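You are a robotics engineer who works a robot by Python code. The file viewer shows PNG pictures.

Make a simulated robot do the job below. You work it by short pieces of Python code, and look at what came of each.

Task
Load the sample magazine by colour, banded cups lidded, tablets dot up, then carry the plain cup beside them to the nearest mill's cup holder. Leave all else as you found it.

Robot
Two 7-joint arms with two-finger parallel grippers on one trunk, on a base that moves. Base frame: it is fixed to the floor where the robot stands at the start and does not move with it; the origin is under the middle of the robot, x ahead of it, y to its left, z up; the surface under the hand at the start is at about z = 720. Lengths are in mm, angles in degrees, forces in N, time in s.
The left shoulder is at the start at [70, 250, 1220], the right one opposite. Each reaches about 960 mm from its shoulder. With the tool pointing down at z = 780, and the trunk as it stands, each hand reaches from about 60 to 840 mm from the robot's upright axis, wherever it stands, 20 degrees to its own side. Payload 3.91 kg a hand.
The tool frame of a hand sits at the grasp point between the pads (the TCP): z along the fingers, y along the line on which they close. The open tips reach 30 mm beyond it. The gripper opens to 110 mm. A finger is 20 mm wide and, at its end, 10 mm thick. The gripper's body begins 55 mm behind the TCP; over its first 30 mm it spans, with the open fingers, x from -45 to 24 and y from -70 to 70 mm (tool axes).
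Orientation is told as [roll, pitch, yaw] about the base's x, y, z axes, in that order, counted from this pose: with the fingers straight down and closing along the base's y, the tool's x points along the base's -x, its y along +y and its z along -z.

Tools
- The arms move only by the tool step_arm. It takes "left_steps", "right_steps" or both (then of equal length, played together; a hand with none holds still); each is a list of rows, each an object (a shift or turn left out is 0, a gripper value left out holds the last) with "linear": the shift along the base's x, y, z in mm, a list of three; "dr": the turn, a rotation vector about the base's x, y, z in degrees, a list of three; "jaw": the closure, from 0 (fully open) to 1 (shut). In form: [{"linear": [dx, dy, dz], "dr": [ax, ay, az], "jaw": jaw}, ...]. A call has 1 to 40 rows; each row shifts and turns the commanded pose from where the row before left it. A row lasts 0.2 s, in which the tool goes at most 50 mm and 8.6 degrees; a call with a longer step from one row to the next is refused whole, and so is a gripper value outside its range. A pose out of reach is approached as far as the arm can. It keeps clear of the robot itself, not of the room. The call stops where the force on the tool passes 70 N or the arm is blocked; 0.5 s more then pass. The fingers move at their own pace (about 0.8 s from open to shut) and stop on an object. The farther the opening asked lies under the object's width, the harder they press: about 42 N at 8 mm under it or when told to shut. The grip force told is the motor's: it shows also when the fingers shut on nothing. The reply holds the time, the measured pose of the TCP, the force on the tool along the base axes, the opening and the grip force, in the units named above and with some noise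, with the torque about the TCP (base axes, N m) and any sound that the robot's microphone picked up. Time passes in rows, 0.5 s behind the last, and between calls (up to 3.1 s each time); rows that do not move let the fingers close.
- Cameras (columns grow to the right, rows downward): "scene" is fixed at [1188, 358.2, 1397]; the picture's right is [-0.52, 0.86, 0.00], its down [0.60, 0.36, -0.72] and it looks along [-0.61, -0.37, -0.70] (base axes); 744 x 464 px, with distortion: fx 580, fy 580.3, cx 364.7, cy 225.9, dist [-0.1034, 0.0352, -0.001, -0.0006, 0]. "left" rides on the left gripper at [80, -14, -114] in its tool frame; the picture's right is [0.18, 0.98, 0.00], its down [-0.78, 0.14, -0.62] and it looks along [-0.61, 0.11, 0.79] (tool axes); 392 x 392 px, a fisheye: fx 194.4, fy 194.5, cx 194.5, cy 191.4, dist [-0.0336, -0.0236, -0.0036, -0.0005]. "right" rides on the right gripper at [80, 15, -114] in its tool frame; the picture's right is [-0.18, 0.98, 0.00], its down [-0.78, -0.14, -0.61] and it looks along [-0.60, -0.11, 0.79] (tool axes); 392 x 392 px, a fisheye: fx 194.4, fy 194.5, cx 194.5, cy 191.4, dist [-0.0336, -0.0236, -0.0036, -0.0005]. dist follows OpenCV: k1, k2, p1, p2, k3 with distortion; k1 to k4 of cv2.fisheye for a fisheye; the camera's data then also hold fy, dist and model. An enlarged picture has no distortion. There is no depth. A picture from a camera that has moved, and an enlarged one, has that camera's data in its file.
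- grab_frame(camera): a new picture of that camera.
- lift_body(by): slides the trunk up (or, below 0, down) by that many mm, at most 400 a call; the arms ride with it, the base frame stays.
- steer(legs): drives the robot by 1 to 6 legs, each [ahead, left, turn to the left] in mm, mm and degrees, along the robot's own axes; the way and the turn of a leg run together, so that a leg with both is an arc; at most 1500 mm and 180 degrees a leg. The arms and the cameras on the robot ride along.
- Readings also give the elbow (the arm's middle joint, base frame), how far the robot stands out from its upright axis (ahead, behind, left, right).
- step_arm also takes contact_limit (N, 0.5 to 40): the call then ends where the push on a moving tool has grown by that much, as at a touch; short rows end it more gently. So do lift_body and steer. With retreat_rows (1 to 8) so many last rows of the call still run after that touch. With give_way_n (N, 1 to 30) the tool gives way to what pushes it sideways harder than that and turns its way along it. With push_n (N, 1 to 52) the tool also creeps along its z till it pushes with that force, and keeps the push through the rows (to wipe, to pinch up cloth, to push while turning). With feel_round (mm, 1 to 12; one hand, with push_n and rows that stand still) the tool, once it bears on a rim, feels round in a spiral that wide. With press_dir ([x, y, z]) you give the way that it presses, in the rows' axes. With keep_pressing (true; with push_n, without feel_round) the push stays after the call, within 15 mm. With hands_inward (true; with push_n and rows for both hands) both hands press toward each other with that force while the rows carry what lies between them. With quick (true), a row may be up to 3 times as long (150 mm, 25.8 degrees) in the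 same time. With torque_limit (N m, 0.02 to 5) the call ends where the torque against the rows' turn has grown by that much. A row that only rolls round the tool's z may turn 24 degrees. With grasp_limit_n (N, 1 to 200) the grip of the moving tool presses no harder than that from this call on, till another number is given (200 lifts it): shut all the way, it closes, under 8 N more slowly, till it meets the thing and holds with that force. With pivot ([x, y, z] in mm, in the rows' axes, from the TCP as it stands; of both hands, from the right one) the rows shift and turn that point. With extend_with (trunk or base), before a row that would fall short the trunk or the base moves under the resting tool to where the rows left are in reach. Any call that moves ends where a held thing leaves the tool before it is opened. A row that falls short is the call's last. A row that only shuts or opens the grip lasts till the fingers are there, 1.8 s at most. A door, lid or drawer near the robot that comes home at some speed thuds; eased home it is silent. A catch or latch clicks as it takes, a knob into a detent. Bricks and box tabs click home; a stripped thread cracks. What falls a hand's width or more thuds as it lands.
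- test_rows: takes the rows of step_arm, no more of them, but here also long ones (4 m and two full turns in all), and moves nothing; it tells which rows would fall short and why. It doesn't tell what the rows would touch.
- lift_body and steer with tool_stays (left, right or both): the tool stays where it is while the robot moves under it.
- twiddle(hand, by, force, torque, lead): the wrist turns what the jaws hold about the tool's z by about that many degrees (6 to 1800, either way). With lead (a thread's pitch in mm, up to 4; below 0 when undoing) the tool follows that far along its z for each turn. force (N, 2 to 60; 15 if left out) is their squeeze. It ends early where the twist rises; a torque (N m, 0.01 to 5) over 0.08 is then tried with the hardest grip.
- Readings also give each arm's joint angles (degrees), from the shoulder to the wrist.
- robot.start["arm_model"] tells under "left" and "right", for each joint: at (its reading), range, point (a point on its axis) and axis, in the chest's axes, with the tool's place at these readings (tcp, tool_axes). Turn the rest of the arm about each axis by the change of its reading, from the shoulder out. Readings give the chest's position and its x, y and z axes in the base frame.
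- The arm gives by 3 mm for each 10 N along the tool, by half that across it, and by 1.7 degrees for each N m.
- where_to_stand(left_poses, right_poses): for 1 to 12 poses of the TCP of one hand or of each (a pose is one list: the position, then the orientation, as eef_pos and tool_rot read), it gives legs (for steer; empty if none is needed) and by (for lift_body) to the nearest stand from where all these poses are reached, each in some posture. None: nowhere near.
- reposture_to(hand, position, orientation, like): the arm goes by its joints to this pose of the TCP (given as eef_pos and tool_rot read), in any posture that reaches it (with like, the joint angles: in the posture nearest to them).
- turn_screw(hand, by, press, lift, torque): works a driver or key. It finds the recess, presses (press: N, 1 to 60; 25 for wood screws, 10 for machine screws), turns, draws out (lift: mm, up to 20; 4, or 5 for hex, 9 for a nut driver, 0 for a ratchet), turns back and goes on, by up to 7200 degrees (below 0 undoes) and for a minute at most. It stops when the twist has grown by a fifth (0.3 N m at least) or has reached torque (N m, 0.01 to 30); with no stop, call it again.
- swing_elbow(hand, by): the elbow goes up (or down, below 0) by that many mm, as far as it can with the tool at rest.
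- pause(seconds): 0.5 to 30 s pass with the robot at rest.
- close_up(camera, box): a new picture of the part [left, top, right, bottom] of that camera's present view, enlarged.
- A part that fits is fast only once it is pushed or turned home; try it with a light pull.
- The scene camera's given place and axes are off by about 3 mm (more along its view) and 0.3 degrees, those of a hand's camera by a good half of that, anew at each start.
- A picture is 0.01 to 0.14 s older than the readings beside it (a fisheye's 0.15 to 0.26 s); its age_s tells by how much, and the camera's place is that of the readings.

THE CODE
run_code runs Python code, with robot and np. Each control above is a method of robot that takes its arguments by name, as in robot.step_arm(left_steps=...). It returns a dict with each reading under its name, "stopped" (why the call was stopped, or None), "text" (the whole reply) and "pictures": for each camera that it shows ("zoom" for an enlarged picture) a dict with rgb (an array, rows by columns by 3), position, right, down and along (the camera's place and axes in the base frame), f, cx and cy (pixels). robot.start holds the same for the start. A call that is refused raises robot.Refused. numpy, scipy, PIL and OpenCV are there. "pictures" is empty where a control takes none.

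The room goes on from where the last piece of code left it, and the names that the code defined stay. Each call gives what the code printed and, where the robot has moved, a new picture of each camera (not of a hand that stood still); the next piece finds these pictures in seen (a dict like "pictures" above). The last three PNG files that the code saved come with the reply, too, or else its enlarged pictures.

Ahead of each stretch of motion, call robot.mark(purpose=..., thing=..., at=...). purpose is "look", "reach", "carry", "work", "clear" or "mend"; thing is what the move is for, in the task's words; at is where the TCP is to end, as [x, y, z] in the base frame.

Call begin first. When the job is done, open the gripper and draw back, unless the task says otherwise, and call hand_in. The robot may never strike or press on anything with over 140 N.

Request:
begin()

```text
The code runs in /workdir/runs/start0.
time_s: 0.0
left_eef_pos: [433.6, 249.6, 887.9]
left_tool_rot: [0.0, 0.1, 0.0]
left_wrist_force: [-0.3, -0.8, 0.1]
left_torque: [-0.01, -0.03, -0.01]
left_finger_gap: 110.0
left_finger_force: 0.1
left_joint angles: [20.9, 39.8, -30.2, 125.8, 50.2, -115.1, 49.5]
left_elbow: [200.0, 496.9, 930.6]
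right_eef_pos: [478.1, -148.8, 932.6]
right_tool_rot: [0.1, 0.0, 0.0]
right_wrist_force: [-0.3, -0.4, 0.4]
right_torque: [0.01, -0.01, -0.01]
right_finger_gap: 110.1
right_finger_force: 0.0
right_joint angles: [57.4, 39.2, -67.1, 118.7, -111.7, 102.3, -107.9]
right_elbow: [345.0, -488.8, 1051.5]
trunk travel left (down, up): [-655.0, 285.0]
robot x, y, heading: [-1.6, 0.6, -0.1]
stands out: [527.0, 290.0, 582.0, 568.0]
chest position: [3.1, 0.8, 1220.3]
chest axes: [[1.0, 0.0, -0.0032], [0.0, 1.0, -0.0002], [0.0032, 0.0002, 1.0]]
at 0 s; pictures: scene, right, left
```

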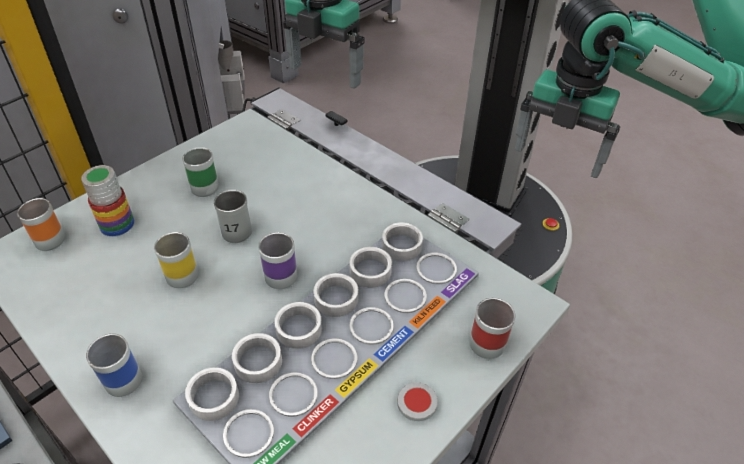

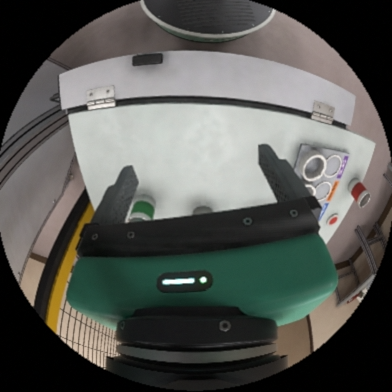

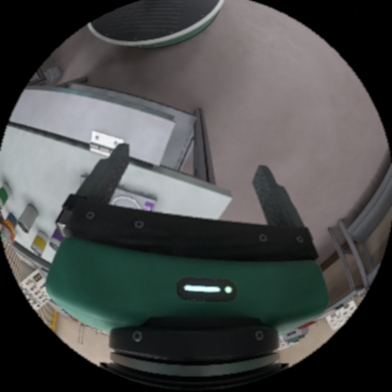

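```python
from PIL import Image
import cv2
print(robot.start.keys())
for k,v in robot.start['pictures'].items():
    print(k,{a:(b if a!='rgb' else b.shape) for a,b in v.items()})
print(robot.start['arm_model'])
def save(im,name,s=1):
    im=Image.fromarray(np.asarray(im).astype(np.uint8))
    if s!=1: im=im.resize((int(im.width*s),int(im.height*s)),Image.LANCZOS)
    im.save(name)
r=robot.close_up(camera='scene',box=[60,140,200,260])
print(r['text'])
z=r['pictures']['zoom']; print({a:(b if a!='rgb' else b.shape) for a,b in z.items()})
save(z['rgb'],'a.png')
r=robot.close_up(camera='scene',box=[160,200,520,464]);save(r['pictures']['zoom']['rgb'],'b.png')
r=robot.close_up(camera='scene',box=[0,0,372,232]);save(r['pictures']['zoom']['rgb'],'c.png')
```

```text
dict_keys(['stopped', 'text', 'time_s', 'left_eef_pos', 'left_tool_rot', 'left_wrist_force', 'left_torque', 'left_finger_gap', 'left_finger_force', 'left_joint angles', 'left_elbow', 'right_eef_pos', 'right_tool_rot', 'right_wrist_force', 'right_torque', 'right_finger_gap', 'right_finger_force', 'right_joint angles', 'right_elbow', 'trunk travel left (down, up)', 'robot x, y, heading', 'stands out', 'chest position', 'chest axes', 'pictures', 'arm_model'])
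scene {'position': array([1188. ,  358.2, 1397. ]), 'right': array([-0.5181,  0.8553,  0.    ]), 'down': array([ 0.5962,  0.3612, -0.717 ]), 'along': array([-0.6133, -0.3715, -0.6971]), 'f': 580.0, 'cx': 364.7, 'cy': 225.9, 'fy': 580.3, 'dist': array([-0.1034,  0.0352, -0.001 , -0.0006,  0.    ]), 'model': 'radial', 'age_s': 0.033, 'rgb': (464, 744, 3)}
right {'position': array([ 398.2, -134.9, 1046.6]), 'right': array([ 0.1787,  0.9839, -0.0012]), 'down': array([ 0.7754, -0.14  ,  0.6157]), 'along': array([ 0.6057, -0.1109, -0.788 ]), 'f': 194.4, 'cx': 194.5, 'cy': 191.4, 'fy': 194.5, 'dist': array([-0.0336, -0.0236, -0.0036, -0.0005]), 'model': 'fisheye', 'age_s': 0.263, 'rgb': (392, 392, 3)}
left {'position': array([ 354. ,  237.6, 1001.7]), 'right': array([-1.778e-01,  9.841e-01,  3.000e-04]), 'down': array([0.7766, 0.1402, 0.6142]), 'along': array([ 0.6044,  0.1094, -0.7891]), 'f': 194.4, 'cx': 194.5, 'cy': 191.4, 'fy': 194.5, 'dist': array([-0.0336, -0.0236, -0.0036, -0.0005]), 'model': 'fisheye', 'age_s': 0.227, 'rgb': (392, 392, 3)}
{'left': {'at': [20.88, 39.82, -30.21, 125.82, 50.21, -115.12, 49.47], 'range': [[-66.0, 170.0], [-23.0, 147.0], [-147.0, 147.0], [2.0, 144.0], [-164.0, 164.0], [-115.0, 115.0], [-172.0, 172.0]], 'point': [[66.1, 174.1, 0.6], [66.1, 249.7, 0.6], [99.2, 326.6, -85.4], [195.0, 498.2, -285.9], [279.6, 422.6, -246.8], [427.1, 249.4, -139.3], [427.4, 249.4, -194.3]], 'axis': [[0.0, -1.0, -0.0002], [0.9332, -0.0001, 0.3593], [-0.276, -0.6405, 0.7167], [-0.2708, -0.6636, -0.6974], [-0.5863, 0.6883, -0.4273], [-0.76, -0.65, -0.0042], [-0.0052, -0.0004, 1.0]], 'slides': [False, False, False, False, False, False, False], 'tcp': [428.1, 249.5, -329.3], 'tool_axes': [[-1.0, -0.0001, -0.0052], [-0.0002, 1.0, 0.0004], [0.0052, 0.0004, -1.0]]}, 'right':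 {'at': [57.4, 39.24, -67.11, 118.72, -111.72, 102.26, -107.92], 'range': [[-66.0, 170.0], [-23.0, 147.0], [-147.0, 147.0], [2.0, 144.0], [-164.0, 164.0], [-115.0, 115.0], [-172.0, 172.0]], 'point': [[66.1, -174.7, 0.5], [66.1, -250.3, 0.5], [144.6, -326.2, -49.3], [341.7, -489.0, -165.3], [395.4, -383.1, -147.1], [470.9, -149.2, -93.4], [471.2, -149.3, -148.4]], 'axis': [[0.0, -1.0, -0.0002], [-0.536, 0.0002, -0.8442], [0.6538, -0.6325, -0.4153], [0.2861, -0.3014, 0.9096], [0.3001, 0.9297, 0.2137], [-0.9513, 0.3083, -0.0055], [0.0056, -0.0004, -1.0]], 'slides': [False, False, False, False, False, False, False], 'tcp': [472.0, -149.3, -283.4], 'tool_axes': [[-1.0, 0.0007, -0.0056], [0.0007, 1.0, -0.0004], [0.0056, -0.0004, -1.0]]}}
3.74 times; it has an f, cx and cy of its own
{'position': array([1188. ,  358.2, 1397. ]), 'right': array([-0.5181,  0.8553,  0.    ]), 'down': array([ 0.5962,  0.3612, -0.717 ]), 'along': array([-0.6133, -0.3715, -0.6971]), 'f': 2171.0, 'cx': 1269.0, 'cy': 329.9, 'age_s': 0.033, 'rgb': (462, 744, 3)}
at 0 s; pictures: a.png, b.png, c.png
```

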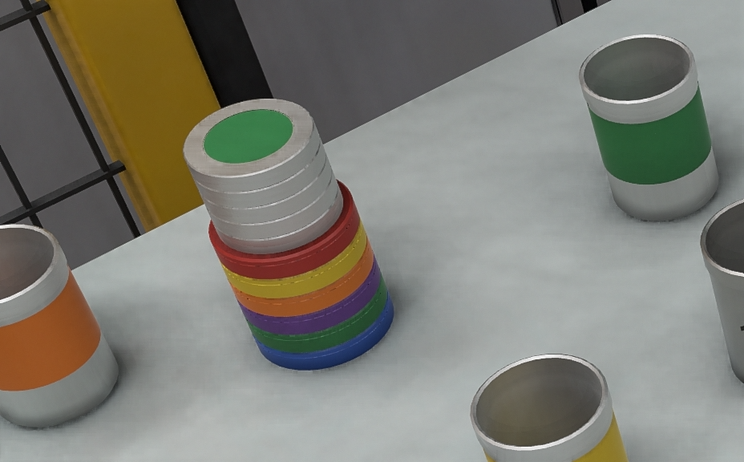

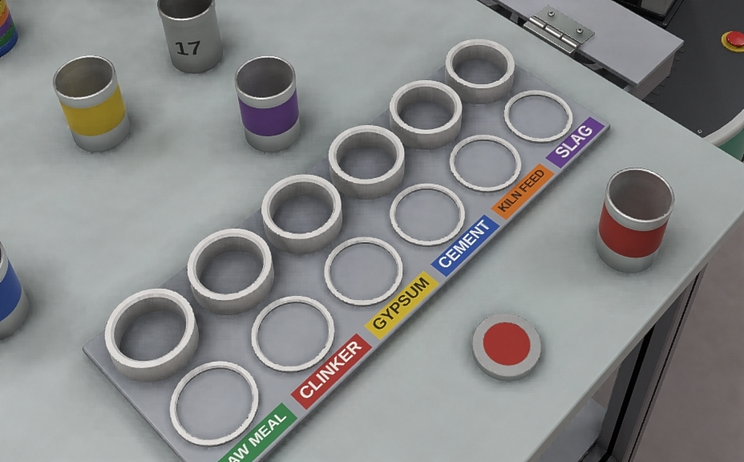

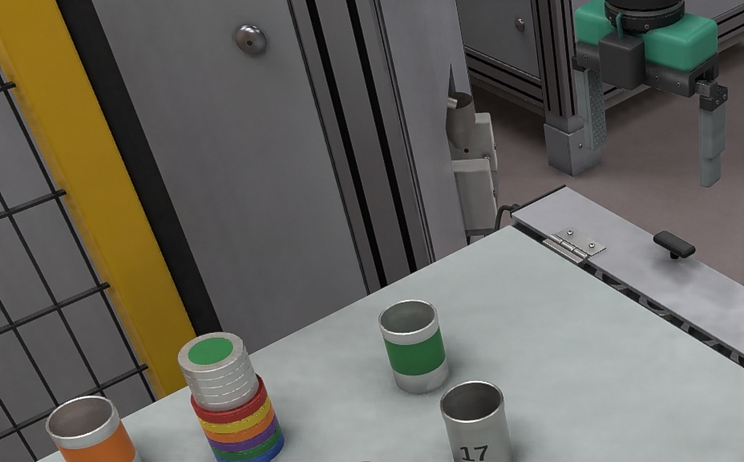

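```python
def zoom(cam,box,name=None):
    r=robot.close_up(camera=cam,box=box)
    z=r['pictures']['zoom']
    if name: save(z['rgb'],name)
    return z
z1=zoom('scene',[190,20,290,130],'a.png')
z2=zoom('scene',[180,0,460,140],'b.png')
z3=zoom('scene',[60,155,160,245],'c.png')
```

```text
at 0 s; pictures: a.png, b.png, c.png
```

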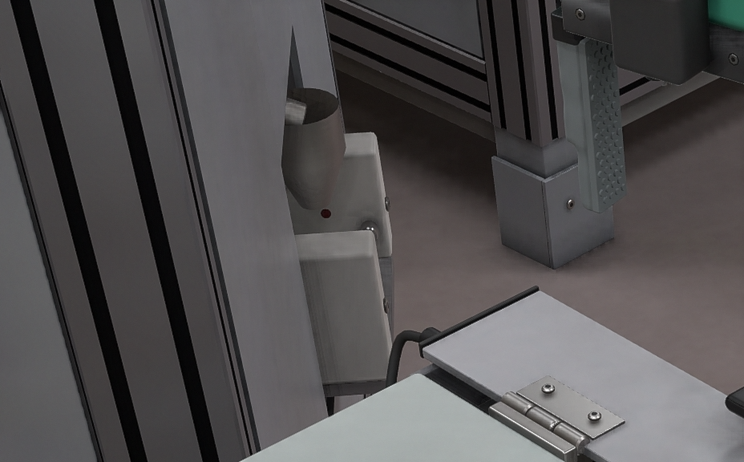

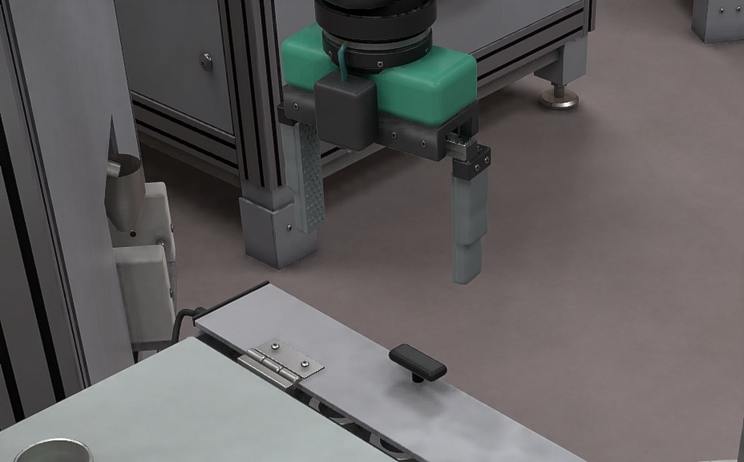

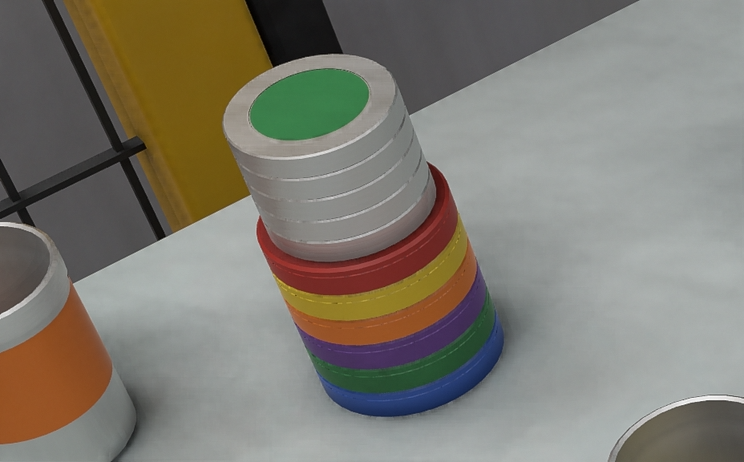

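```python
save(robot.start['pictures']['right']['rgb'],'a.png',2.5)
save(robot.start['pictures']['left']['rgb'],'b.png',2.5)
save(robot.start['pictures']['scene']['rgb'],'c.png',2)
```

```text
at 0 s; pictures: a.png, b.png, c.png
```

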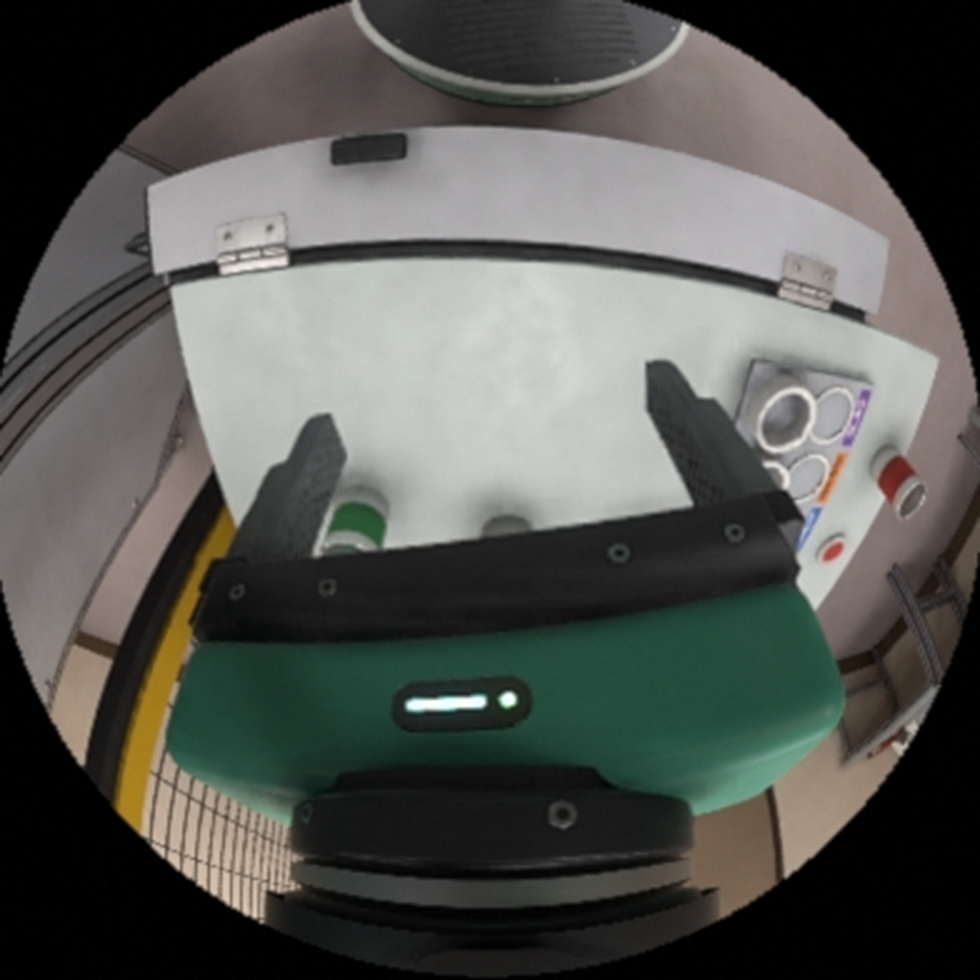

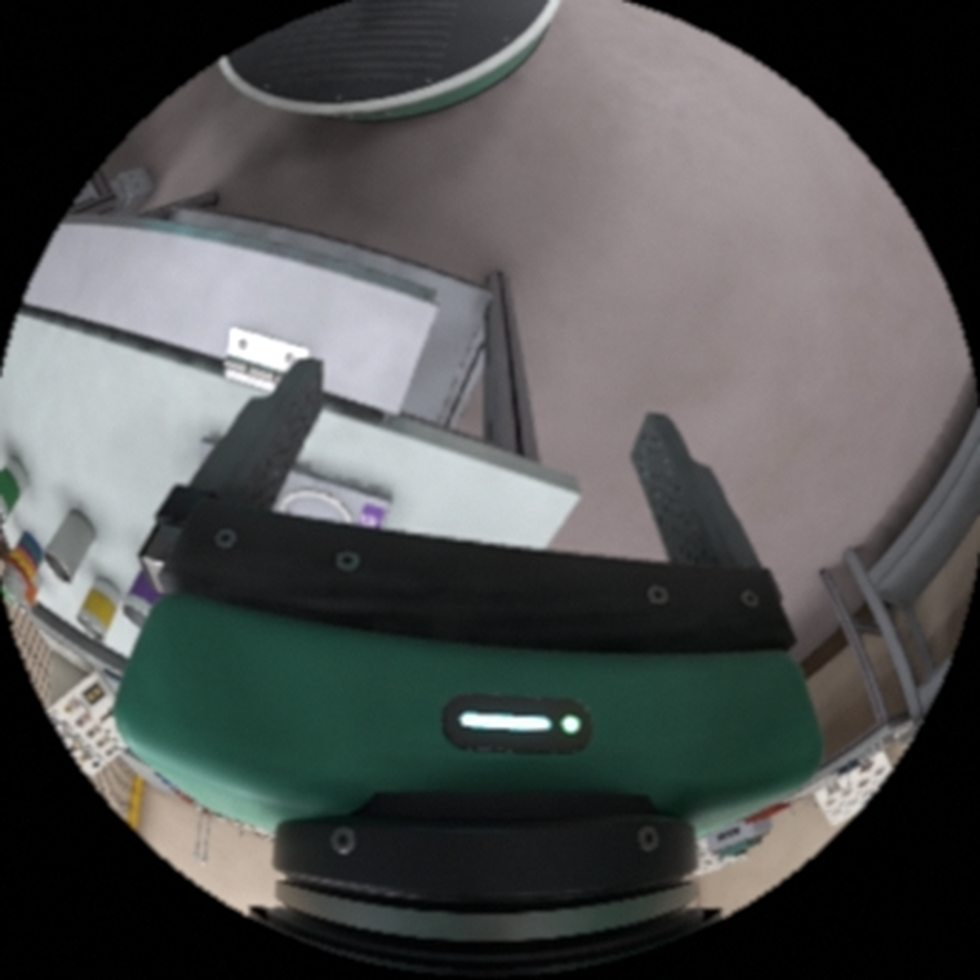

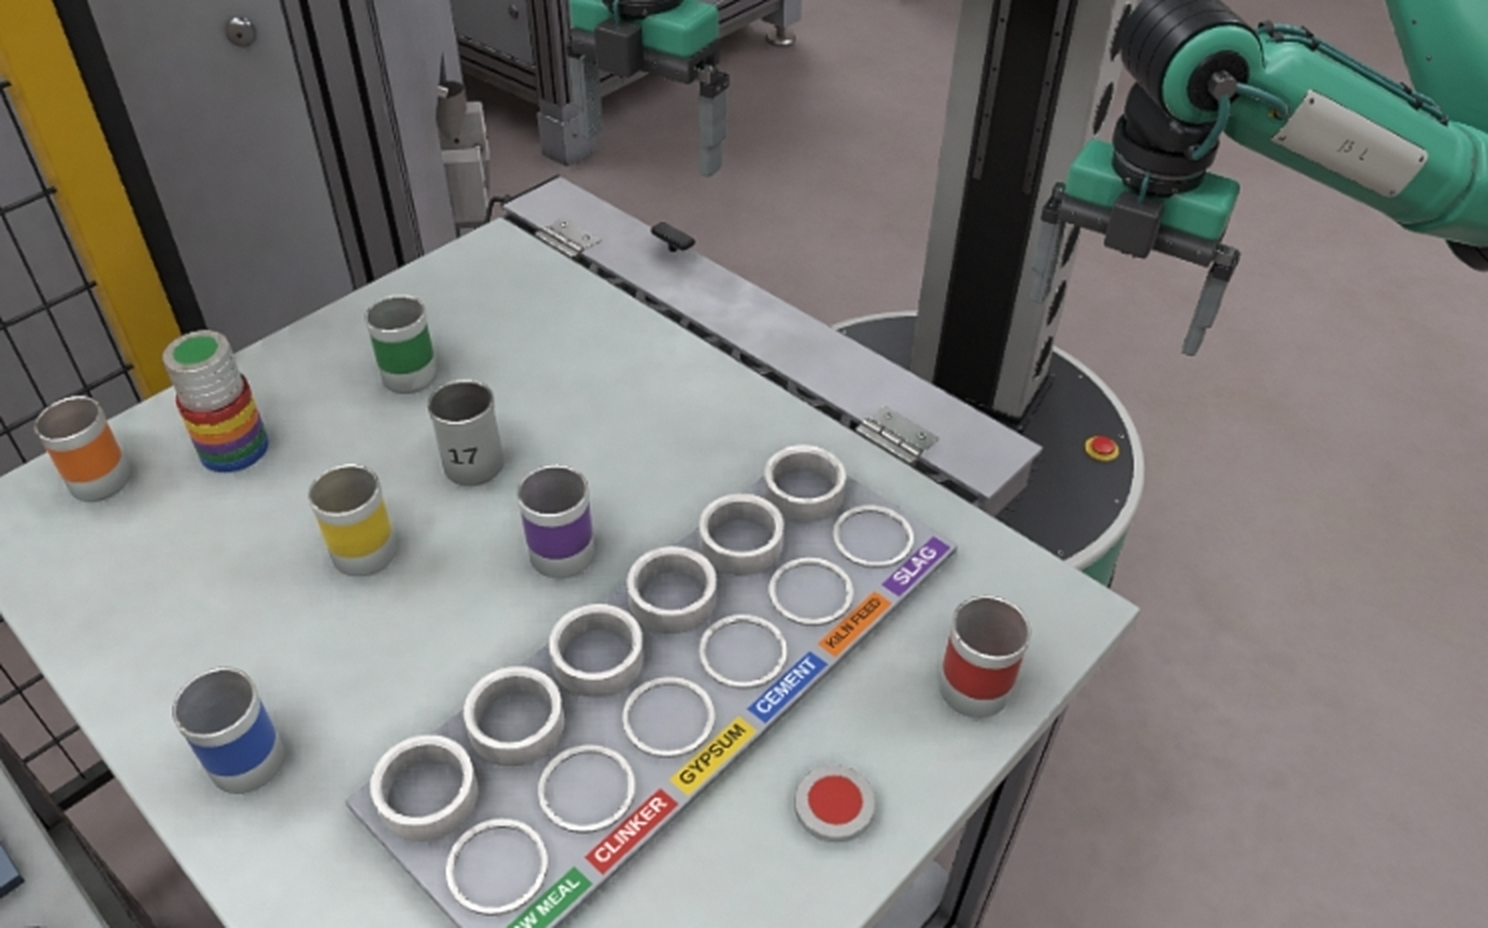

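```python
from scipy.spatial.transform import Rotation as Rot
from scipy.optimize import least_squares
from PIL import ImageDraw
def axes(p):
    R=np.array([p['right'],p['down'],p['along']],float)
    U,S,Vt=np.linalg.svd(R); return U@Vt
def proj(p,P):
    P=np.atleast_2d(np.asarray(P,float))
    c=(P-np.asarray(p['position']))@axes(p).T
    m=p.get('model'); fy=p.get('fy',p['f'])
    if m=='fisheye':
        r=np.hypot(c[:,0],c[:,1]); th=np.arctan2(r,c[:,2]); k=p['dist']
        td=th*(1+k[0]*th**2+k[1]*th**4+k[2]*th**6+k[3]*th**8)
        x=c[:,0]/np.maximum(r,1e-9)*td; y=c[:,1]/np.maximum(r,1e-9)*td
    else:
        x=c[:,0]/c[:,2]; y=c[:,1]/c[:,2]
        if m=='radial':
            k1,k2,p1,p2,k3=p['dist']; r2=x*x+y*y; s=1+k1*r2+k2*r2**2+k3*r2**3
            x,y=x*s+2*p1*x*y+p2*(r2+2*x*x), y*s+p1*(r2+2*y*y)+2*p2*x*y
    return np.stack([p['f']*x+p['cx'],fy*y+p['cy']],1)
def ray(p,uv):
    uv=np.atleast_2d(np.asarray(uv,float)); m=p.get('model'); fy=p.get('fy',p['f'])
    x=(uv[:,0]-p['cx'])/p['f']; y=(uv[:,1]-p['cy'])/fy
    if m=='fisheye':
        td=np.hypot(x,y); th=td.copy(); k=p['dist']
        for i in range(30):
            f=th*(1+k[0]*th**2+k[1]*th**4+k[2]*th**6+k[3]*th**8)-td
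            d=1+3*k[0]*th**2+5*k[1]*th**4+7*k[2]*th**6+9*k[3]*th**8
            th-=f/d
        c=np.stack([np.sin(th)*x/np.maximum(td,1e-9),np.sin(th)*y/np.maximum(td,1e-9),np.cos(th)],1)
    else:
        if m=='radial':
            k1,k2,p1,p2,k3=p['dist']; x0,y0=x.copy(),y.copy()
            for i in range(30):
                r2=x*x+y*y; s=1+k1*r2+k2*r2**2+k3*r2**3
                x,y=(x0-(2*p1*x*y+p2*(r2+2*x*x)))/s,(y0-(p1*(r2+2*y*y)+2*p2*x*y))/s
        c=np.stack([x,y,np.ones_like(x)],1)
    d=c@axes(p); return d/np.linalg.norm(d,axis=1,keepdims=True)
def onz(p,uv,z):
    d=ray(p,uv); o=np.asarray(p['position'],float)
    return o+d*((z-o[2])/d[:,2])[:,None]
def tri(obs):
    A=np.zeros((3,3));b=np.zeros(3)
    for p,uv in obs:
        d=ray(p,uv)[0]; M=np.eye(3)-np.outer(d,d); A+=M; b+=M@np.asarray(p['position'])
    X=np.linalg.solve(A,b)
    return X,[float(np.linalg.norm(proj(p,X)[0]-uv)) for p,uv in obs]
np.set_printoptions(precision=1,suppress=True,linewidth=150)
S0=robot.start['pictures']['scene'];R0=robot.start['pictures']['right'];L0=robot.start['pictures']['left']
print('corner near-left',tri([(S0,(569.5,304.3)),(R0,(939/2.5,358/2.5)),(L0,(581/2.5,492/2.5))]))
print('corner near-right',tri([(S0,(251,109.5)),(R0,(171/2.5,286/2.5))]))
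print('red tablet',tri([(S0,(417.5,399.5)),(R0,(833/2.5,550/2.5))]))
for n,uv in dict(c1=(569.5,304.3),c2=(251,109.5),e1=(0,238),e2=(0,303),e3=(112,464),e4=(432,464)).items(): print(n,onz(S0,uv,720))
for n,uv in dict(green=(204,184),plain=(236,228),yellow=(181,273),purple=(280,274),orange=(49,238),blue=(121,380),red=(488,342),stack=(117,224),tab=(417,402)).items(): print(n,onz(S0,uv,720))
```

```text
corner near-left (array([573.1, 348.3, 716.6]), [2.2709426165732642, 0.13548183821274812, 1.5949316532218412])
corner near-right (array([ 413.3, -394.1,  719.3]), [0.11479728634721306, 0.11678017337353254])
red tablet (array([834. , 224.7, 725.8]), [1.23237728829425, 0.455967418161678])
c1 [[577.7 345.3 720. ]]
c2 [[ 414.  -393.7  720. ]]
e1 [[ 939.3 -517.1  720. ]]
e2 [[1024.9 -390.3  720. ]]
e3 [[1103.   -49.6  720. ]]
e4 [[899.4 277.4 720. ]]
green [[ 650.6 -310.   720. ]]
plain [[ 708.5 -184.4  720. ]]
yellow [[ 831.2 -193.1  720. ]]
purple [[751.6 -59.3 720. ]]
orange [[ 893.4 -442.2  720. ]]
blue [[1015.3 -128.3  720. ]]
red [[702.3 265.8 720. ]]
stack [[ 808.1 -367.1  720. ]]
tab [[835.5 223.4 720. ]]
at 0 s; pictures: none, as the robot has not moved
```

```python
ctr=dict(green=(201,171),plain=(232,215),yellow=(176,259),purple=(278,260),orange=(45,223),blue=(114,364),red=(492,327),stack=(109,200),tab=(417,401))
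Z={}
for n,(u,v) in ctr.items():
    Z[n]=zoom('scene',[max(0,u-62),v-38,max(0,u-62)+124,v+39])
    print(n,Z[n]['f'],Z[n]['rgb'].shape)
save(Z['red']['rgb'],'a.png',2);save(Z['tab']['rgb'],'b.png',2);save(Z['plain']['rgb'],'c.png',2)
```

```text
green 3383.4 (462, 744, 3)
plain 3421.5 (462, 744, 3)
yellow 3360.0 (462, 744, 3)
purple 3445.7 (462, 744, 3)
orange 3222.0 (462, 744, 3)
blue 3239.3 (462, 744, 3)
red 3374.1 (462, 744, 3)
stack 3285.1 (462, 744, 3)
tab 3336.9 (462, 744, 3)
at 0 s; pictures: a.png, b.png, c.png
```

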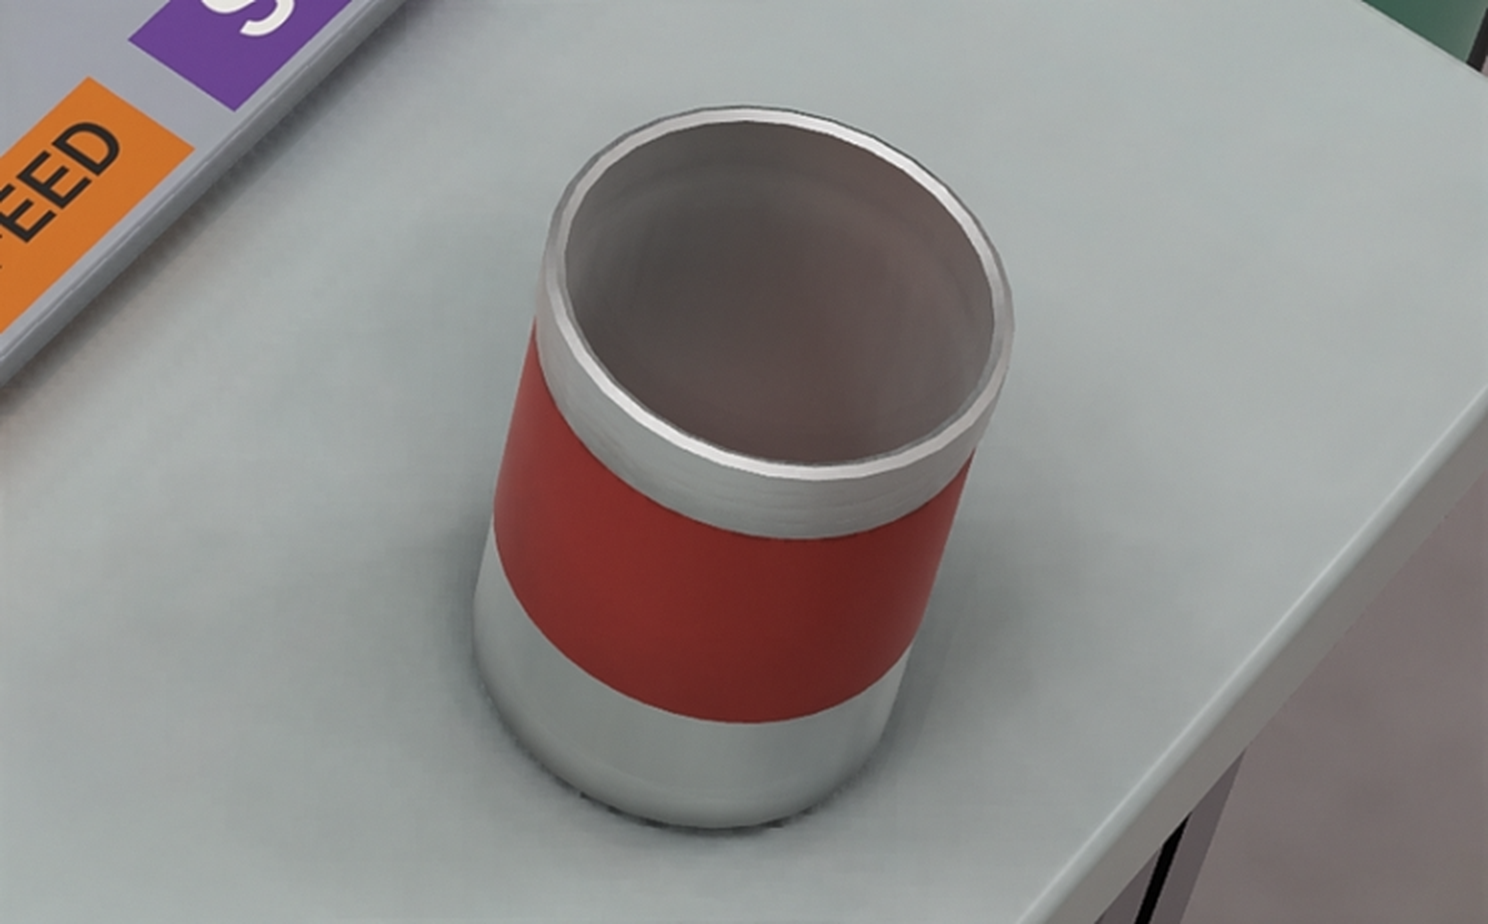

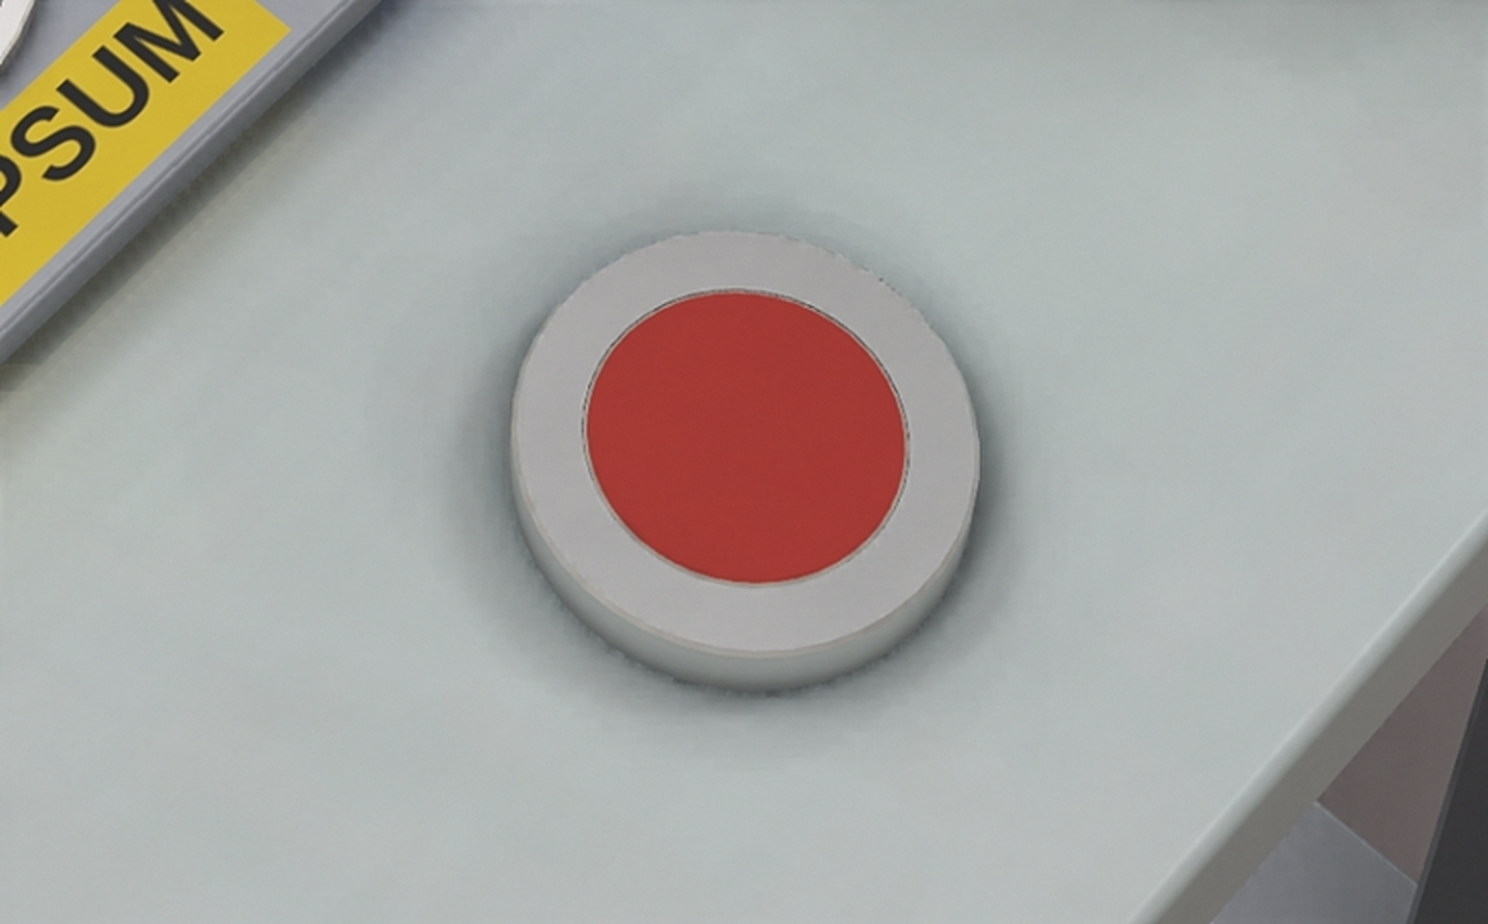

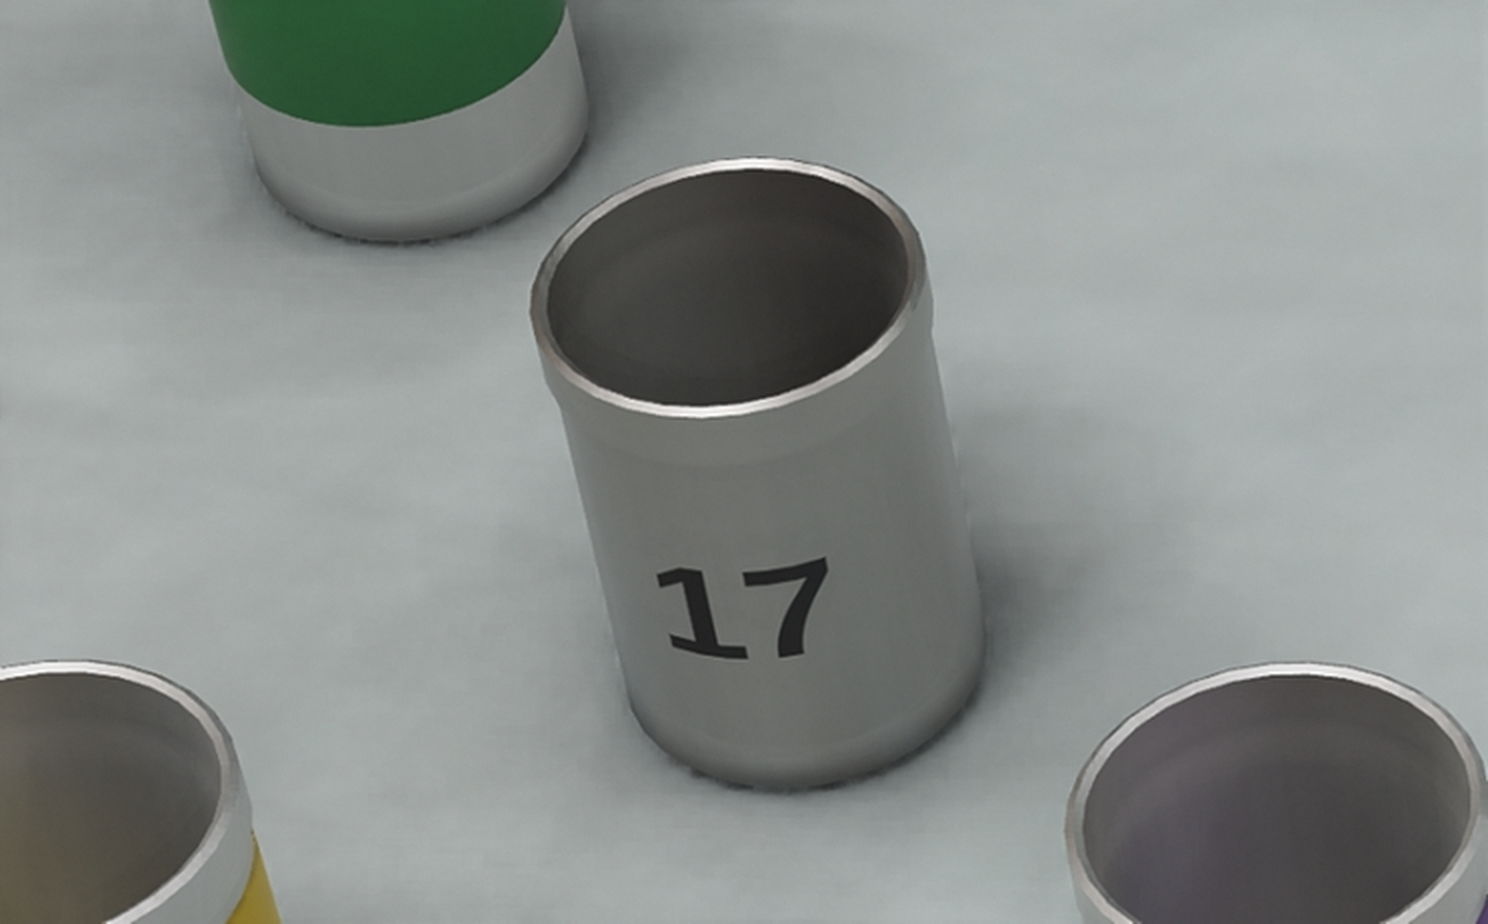

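```python
def circ(c,r,n=90,a0=0,a1=360):
    a=np.radians(np.linspace(a0,a1,n)); return np.stack([c[0]+r*np.cos(a),c[1]+r*np.sin(a),np.full(n,c[2])],1)
def fitc(p,uv,z,r=None):
    P=onz(p,uv,z)[:,:2]
    if r is None:
        s=least_squares(lambda q:np.linalg.norm(P-q[:2],axis=1)-q[2],[*P.mean(0),20]); return s.x,np.abs(s.fun).max()
    s=least_squares(lambda q:np.linalg.norm(P-q[:2],axis=1)-r,P.mean(0)-[10,5]); return s.x,np.abs(s.fun).max()
def draw(p,circles,name,s=2,pts=None):
    im=Image.fromarray(p['rgb'].astype(np.uint8)); im=im.resize((int(im.width*s),int(im.height*s)),Image.LANCZOS); d=ImageDraw.Draw(im)
    for c,r in circles:
        uv=(proj(p,circ(c,r))+0.5)*s-0.5
        for u,v in uv: d.ellipse([u-1,v-1,u+1,v+1],fill=(0,255,255))
    if pts is not None:
        for u,v in (proj(p,pts)+0.5)*s-0.5: d.ellipse([u-3,v-3,u+3,v+3],outline=(255,0,255))
    im.save(name)
rim=np.array([(745,105),(548,250),(1014,320),(812,480),(640,424),(930,172),(600,152),(975,425)])/2
bl=np.array([(497,550),(540,632),(620,692),(740,722),(850,700),(900,662)])/2
bu=np.array([(545,385),(600,460),(700,520),(810,540),(900,520),(960,478)])/2
for z in (780,785,790,795,800): print(z,fitc(Z['red'],rim,z))
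for z in (735,740,745,750): print('bl',z,fitc(Z['red'],bl,z))
for z in (770,775,780,785): print('bu',z,fitc(Z['red'],bu,z))
bot=np.array([(580,790),(640,818),(710,828),(780,820),(830,795)])/2
for z in (720,722,725): print('bot',z,fitc(Z['red'],bot,z))
tt=np.array([(730,231),(512,420),(979,450),(760,657),(590,598),(900,610),(900,295),(580,285)])/2
for z in (726,728,730): print('tab',z,fitc(Z['tab'],tt,z))
tb=np.array([(560,600),(640,665),(750,692),(860,668),(940,595)])/2
print(fitc(Z['tab'],tb,720))
```

```text
780 (array([697.5, 265. ,  26.3]), np.float64(0.25035587296586215))
785 (array([701.4, 265.8,  26.1]), np.float64(0.24832705713684078))
790 (array([705.4, 266.5,  25.9]), np.float64(0.24629824129061717))
795 (array([709.4, 267.3,  25.7]), np.float64(0.2442694255692146))
800 (array([713.4, 268. ,  25.4]), np.float64(0.24224060971555872))
bl 735 (array([699.7, 265.2,  25.8]), np.float64(0.11554486799964891))
bl 740 (array([703.4, 265.9,  25.6]), np.float64(0.11467217261226637))
bl 745 (array([707.1, 266.6,  25.4]), np.float64(0.11379947723849781))
bl 750 (array([710.8, 267.3,  25.3]), np.float64(0.11292678183735205))
bu 770 (array([698.2, 265.2,  26.3]), np.float64(0.15017623496483168))
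bu 775 (array([702.1, 265.9,  26.1]), np.float64(0.14897865744240235))
bu 780 (array([706. , 266.7,  25.9]), np.float64(0.14778107979416077))
bu 785 (array([709.9, 267.4,  25.7]), np.float64(0.1465835022008548))
bot 720 (array([706.2, 266.6,  24.1]), np.float64(0.11192296319327966))
bot 722 (array([707.6, 266.8,  24. ]), np.float64(0.11159231944067116))
bot 725 (array([709.8, 267.2,  23.9]), np.float64(0.11109635357700043))
tab 726 (array([835.9, 223.9,  25.6]), np.float64(0.2839692044839097))
tab 728 (array([837. , 224.3,  25.5]), np.float64(0.2831227984638751))
tab 730 (array([838. , 224.7,  25.4]), np.float64(0.2822763924158451))
(array([837.3, 224.5,  25.1]), np.float64(0.03557111690491155))
at 0 s; pictures: none, as the robot has not moved
```

```python
mc=[(212,393),(257,355),(297,323),(335,293),(370,265),(402,238)]
mt=[(248,433),(293,393),(334,358),(371,325),(405,295),(436,267)]
ZM=[zoom('scene',[ (a[0]+b[0])//2-70, min(464-88,(a[1]+b[1])//2-44),(a[0]+b[0])//2+70,min(464-88,(a[1]+b[1])//2-44)+88]) for a,b in zip(mc,mt)]
save(ZM[1]['rgb'],'a.png',2);save(ZM[5]['rgb'],'b.png',2);save(Z['stack']['rgb'],'c.png',2)
```

```text
at 0 s; pictures: a.png, b.png, c.png
```

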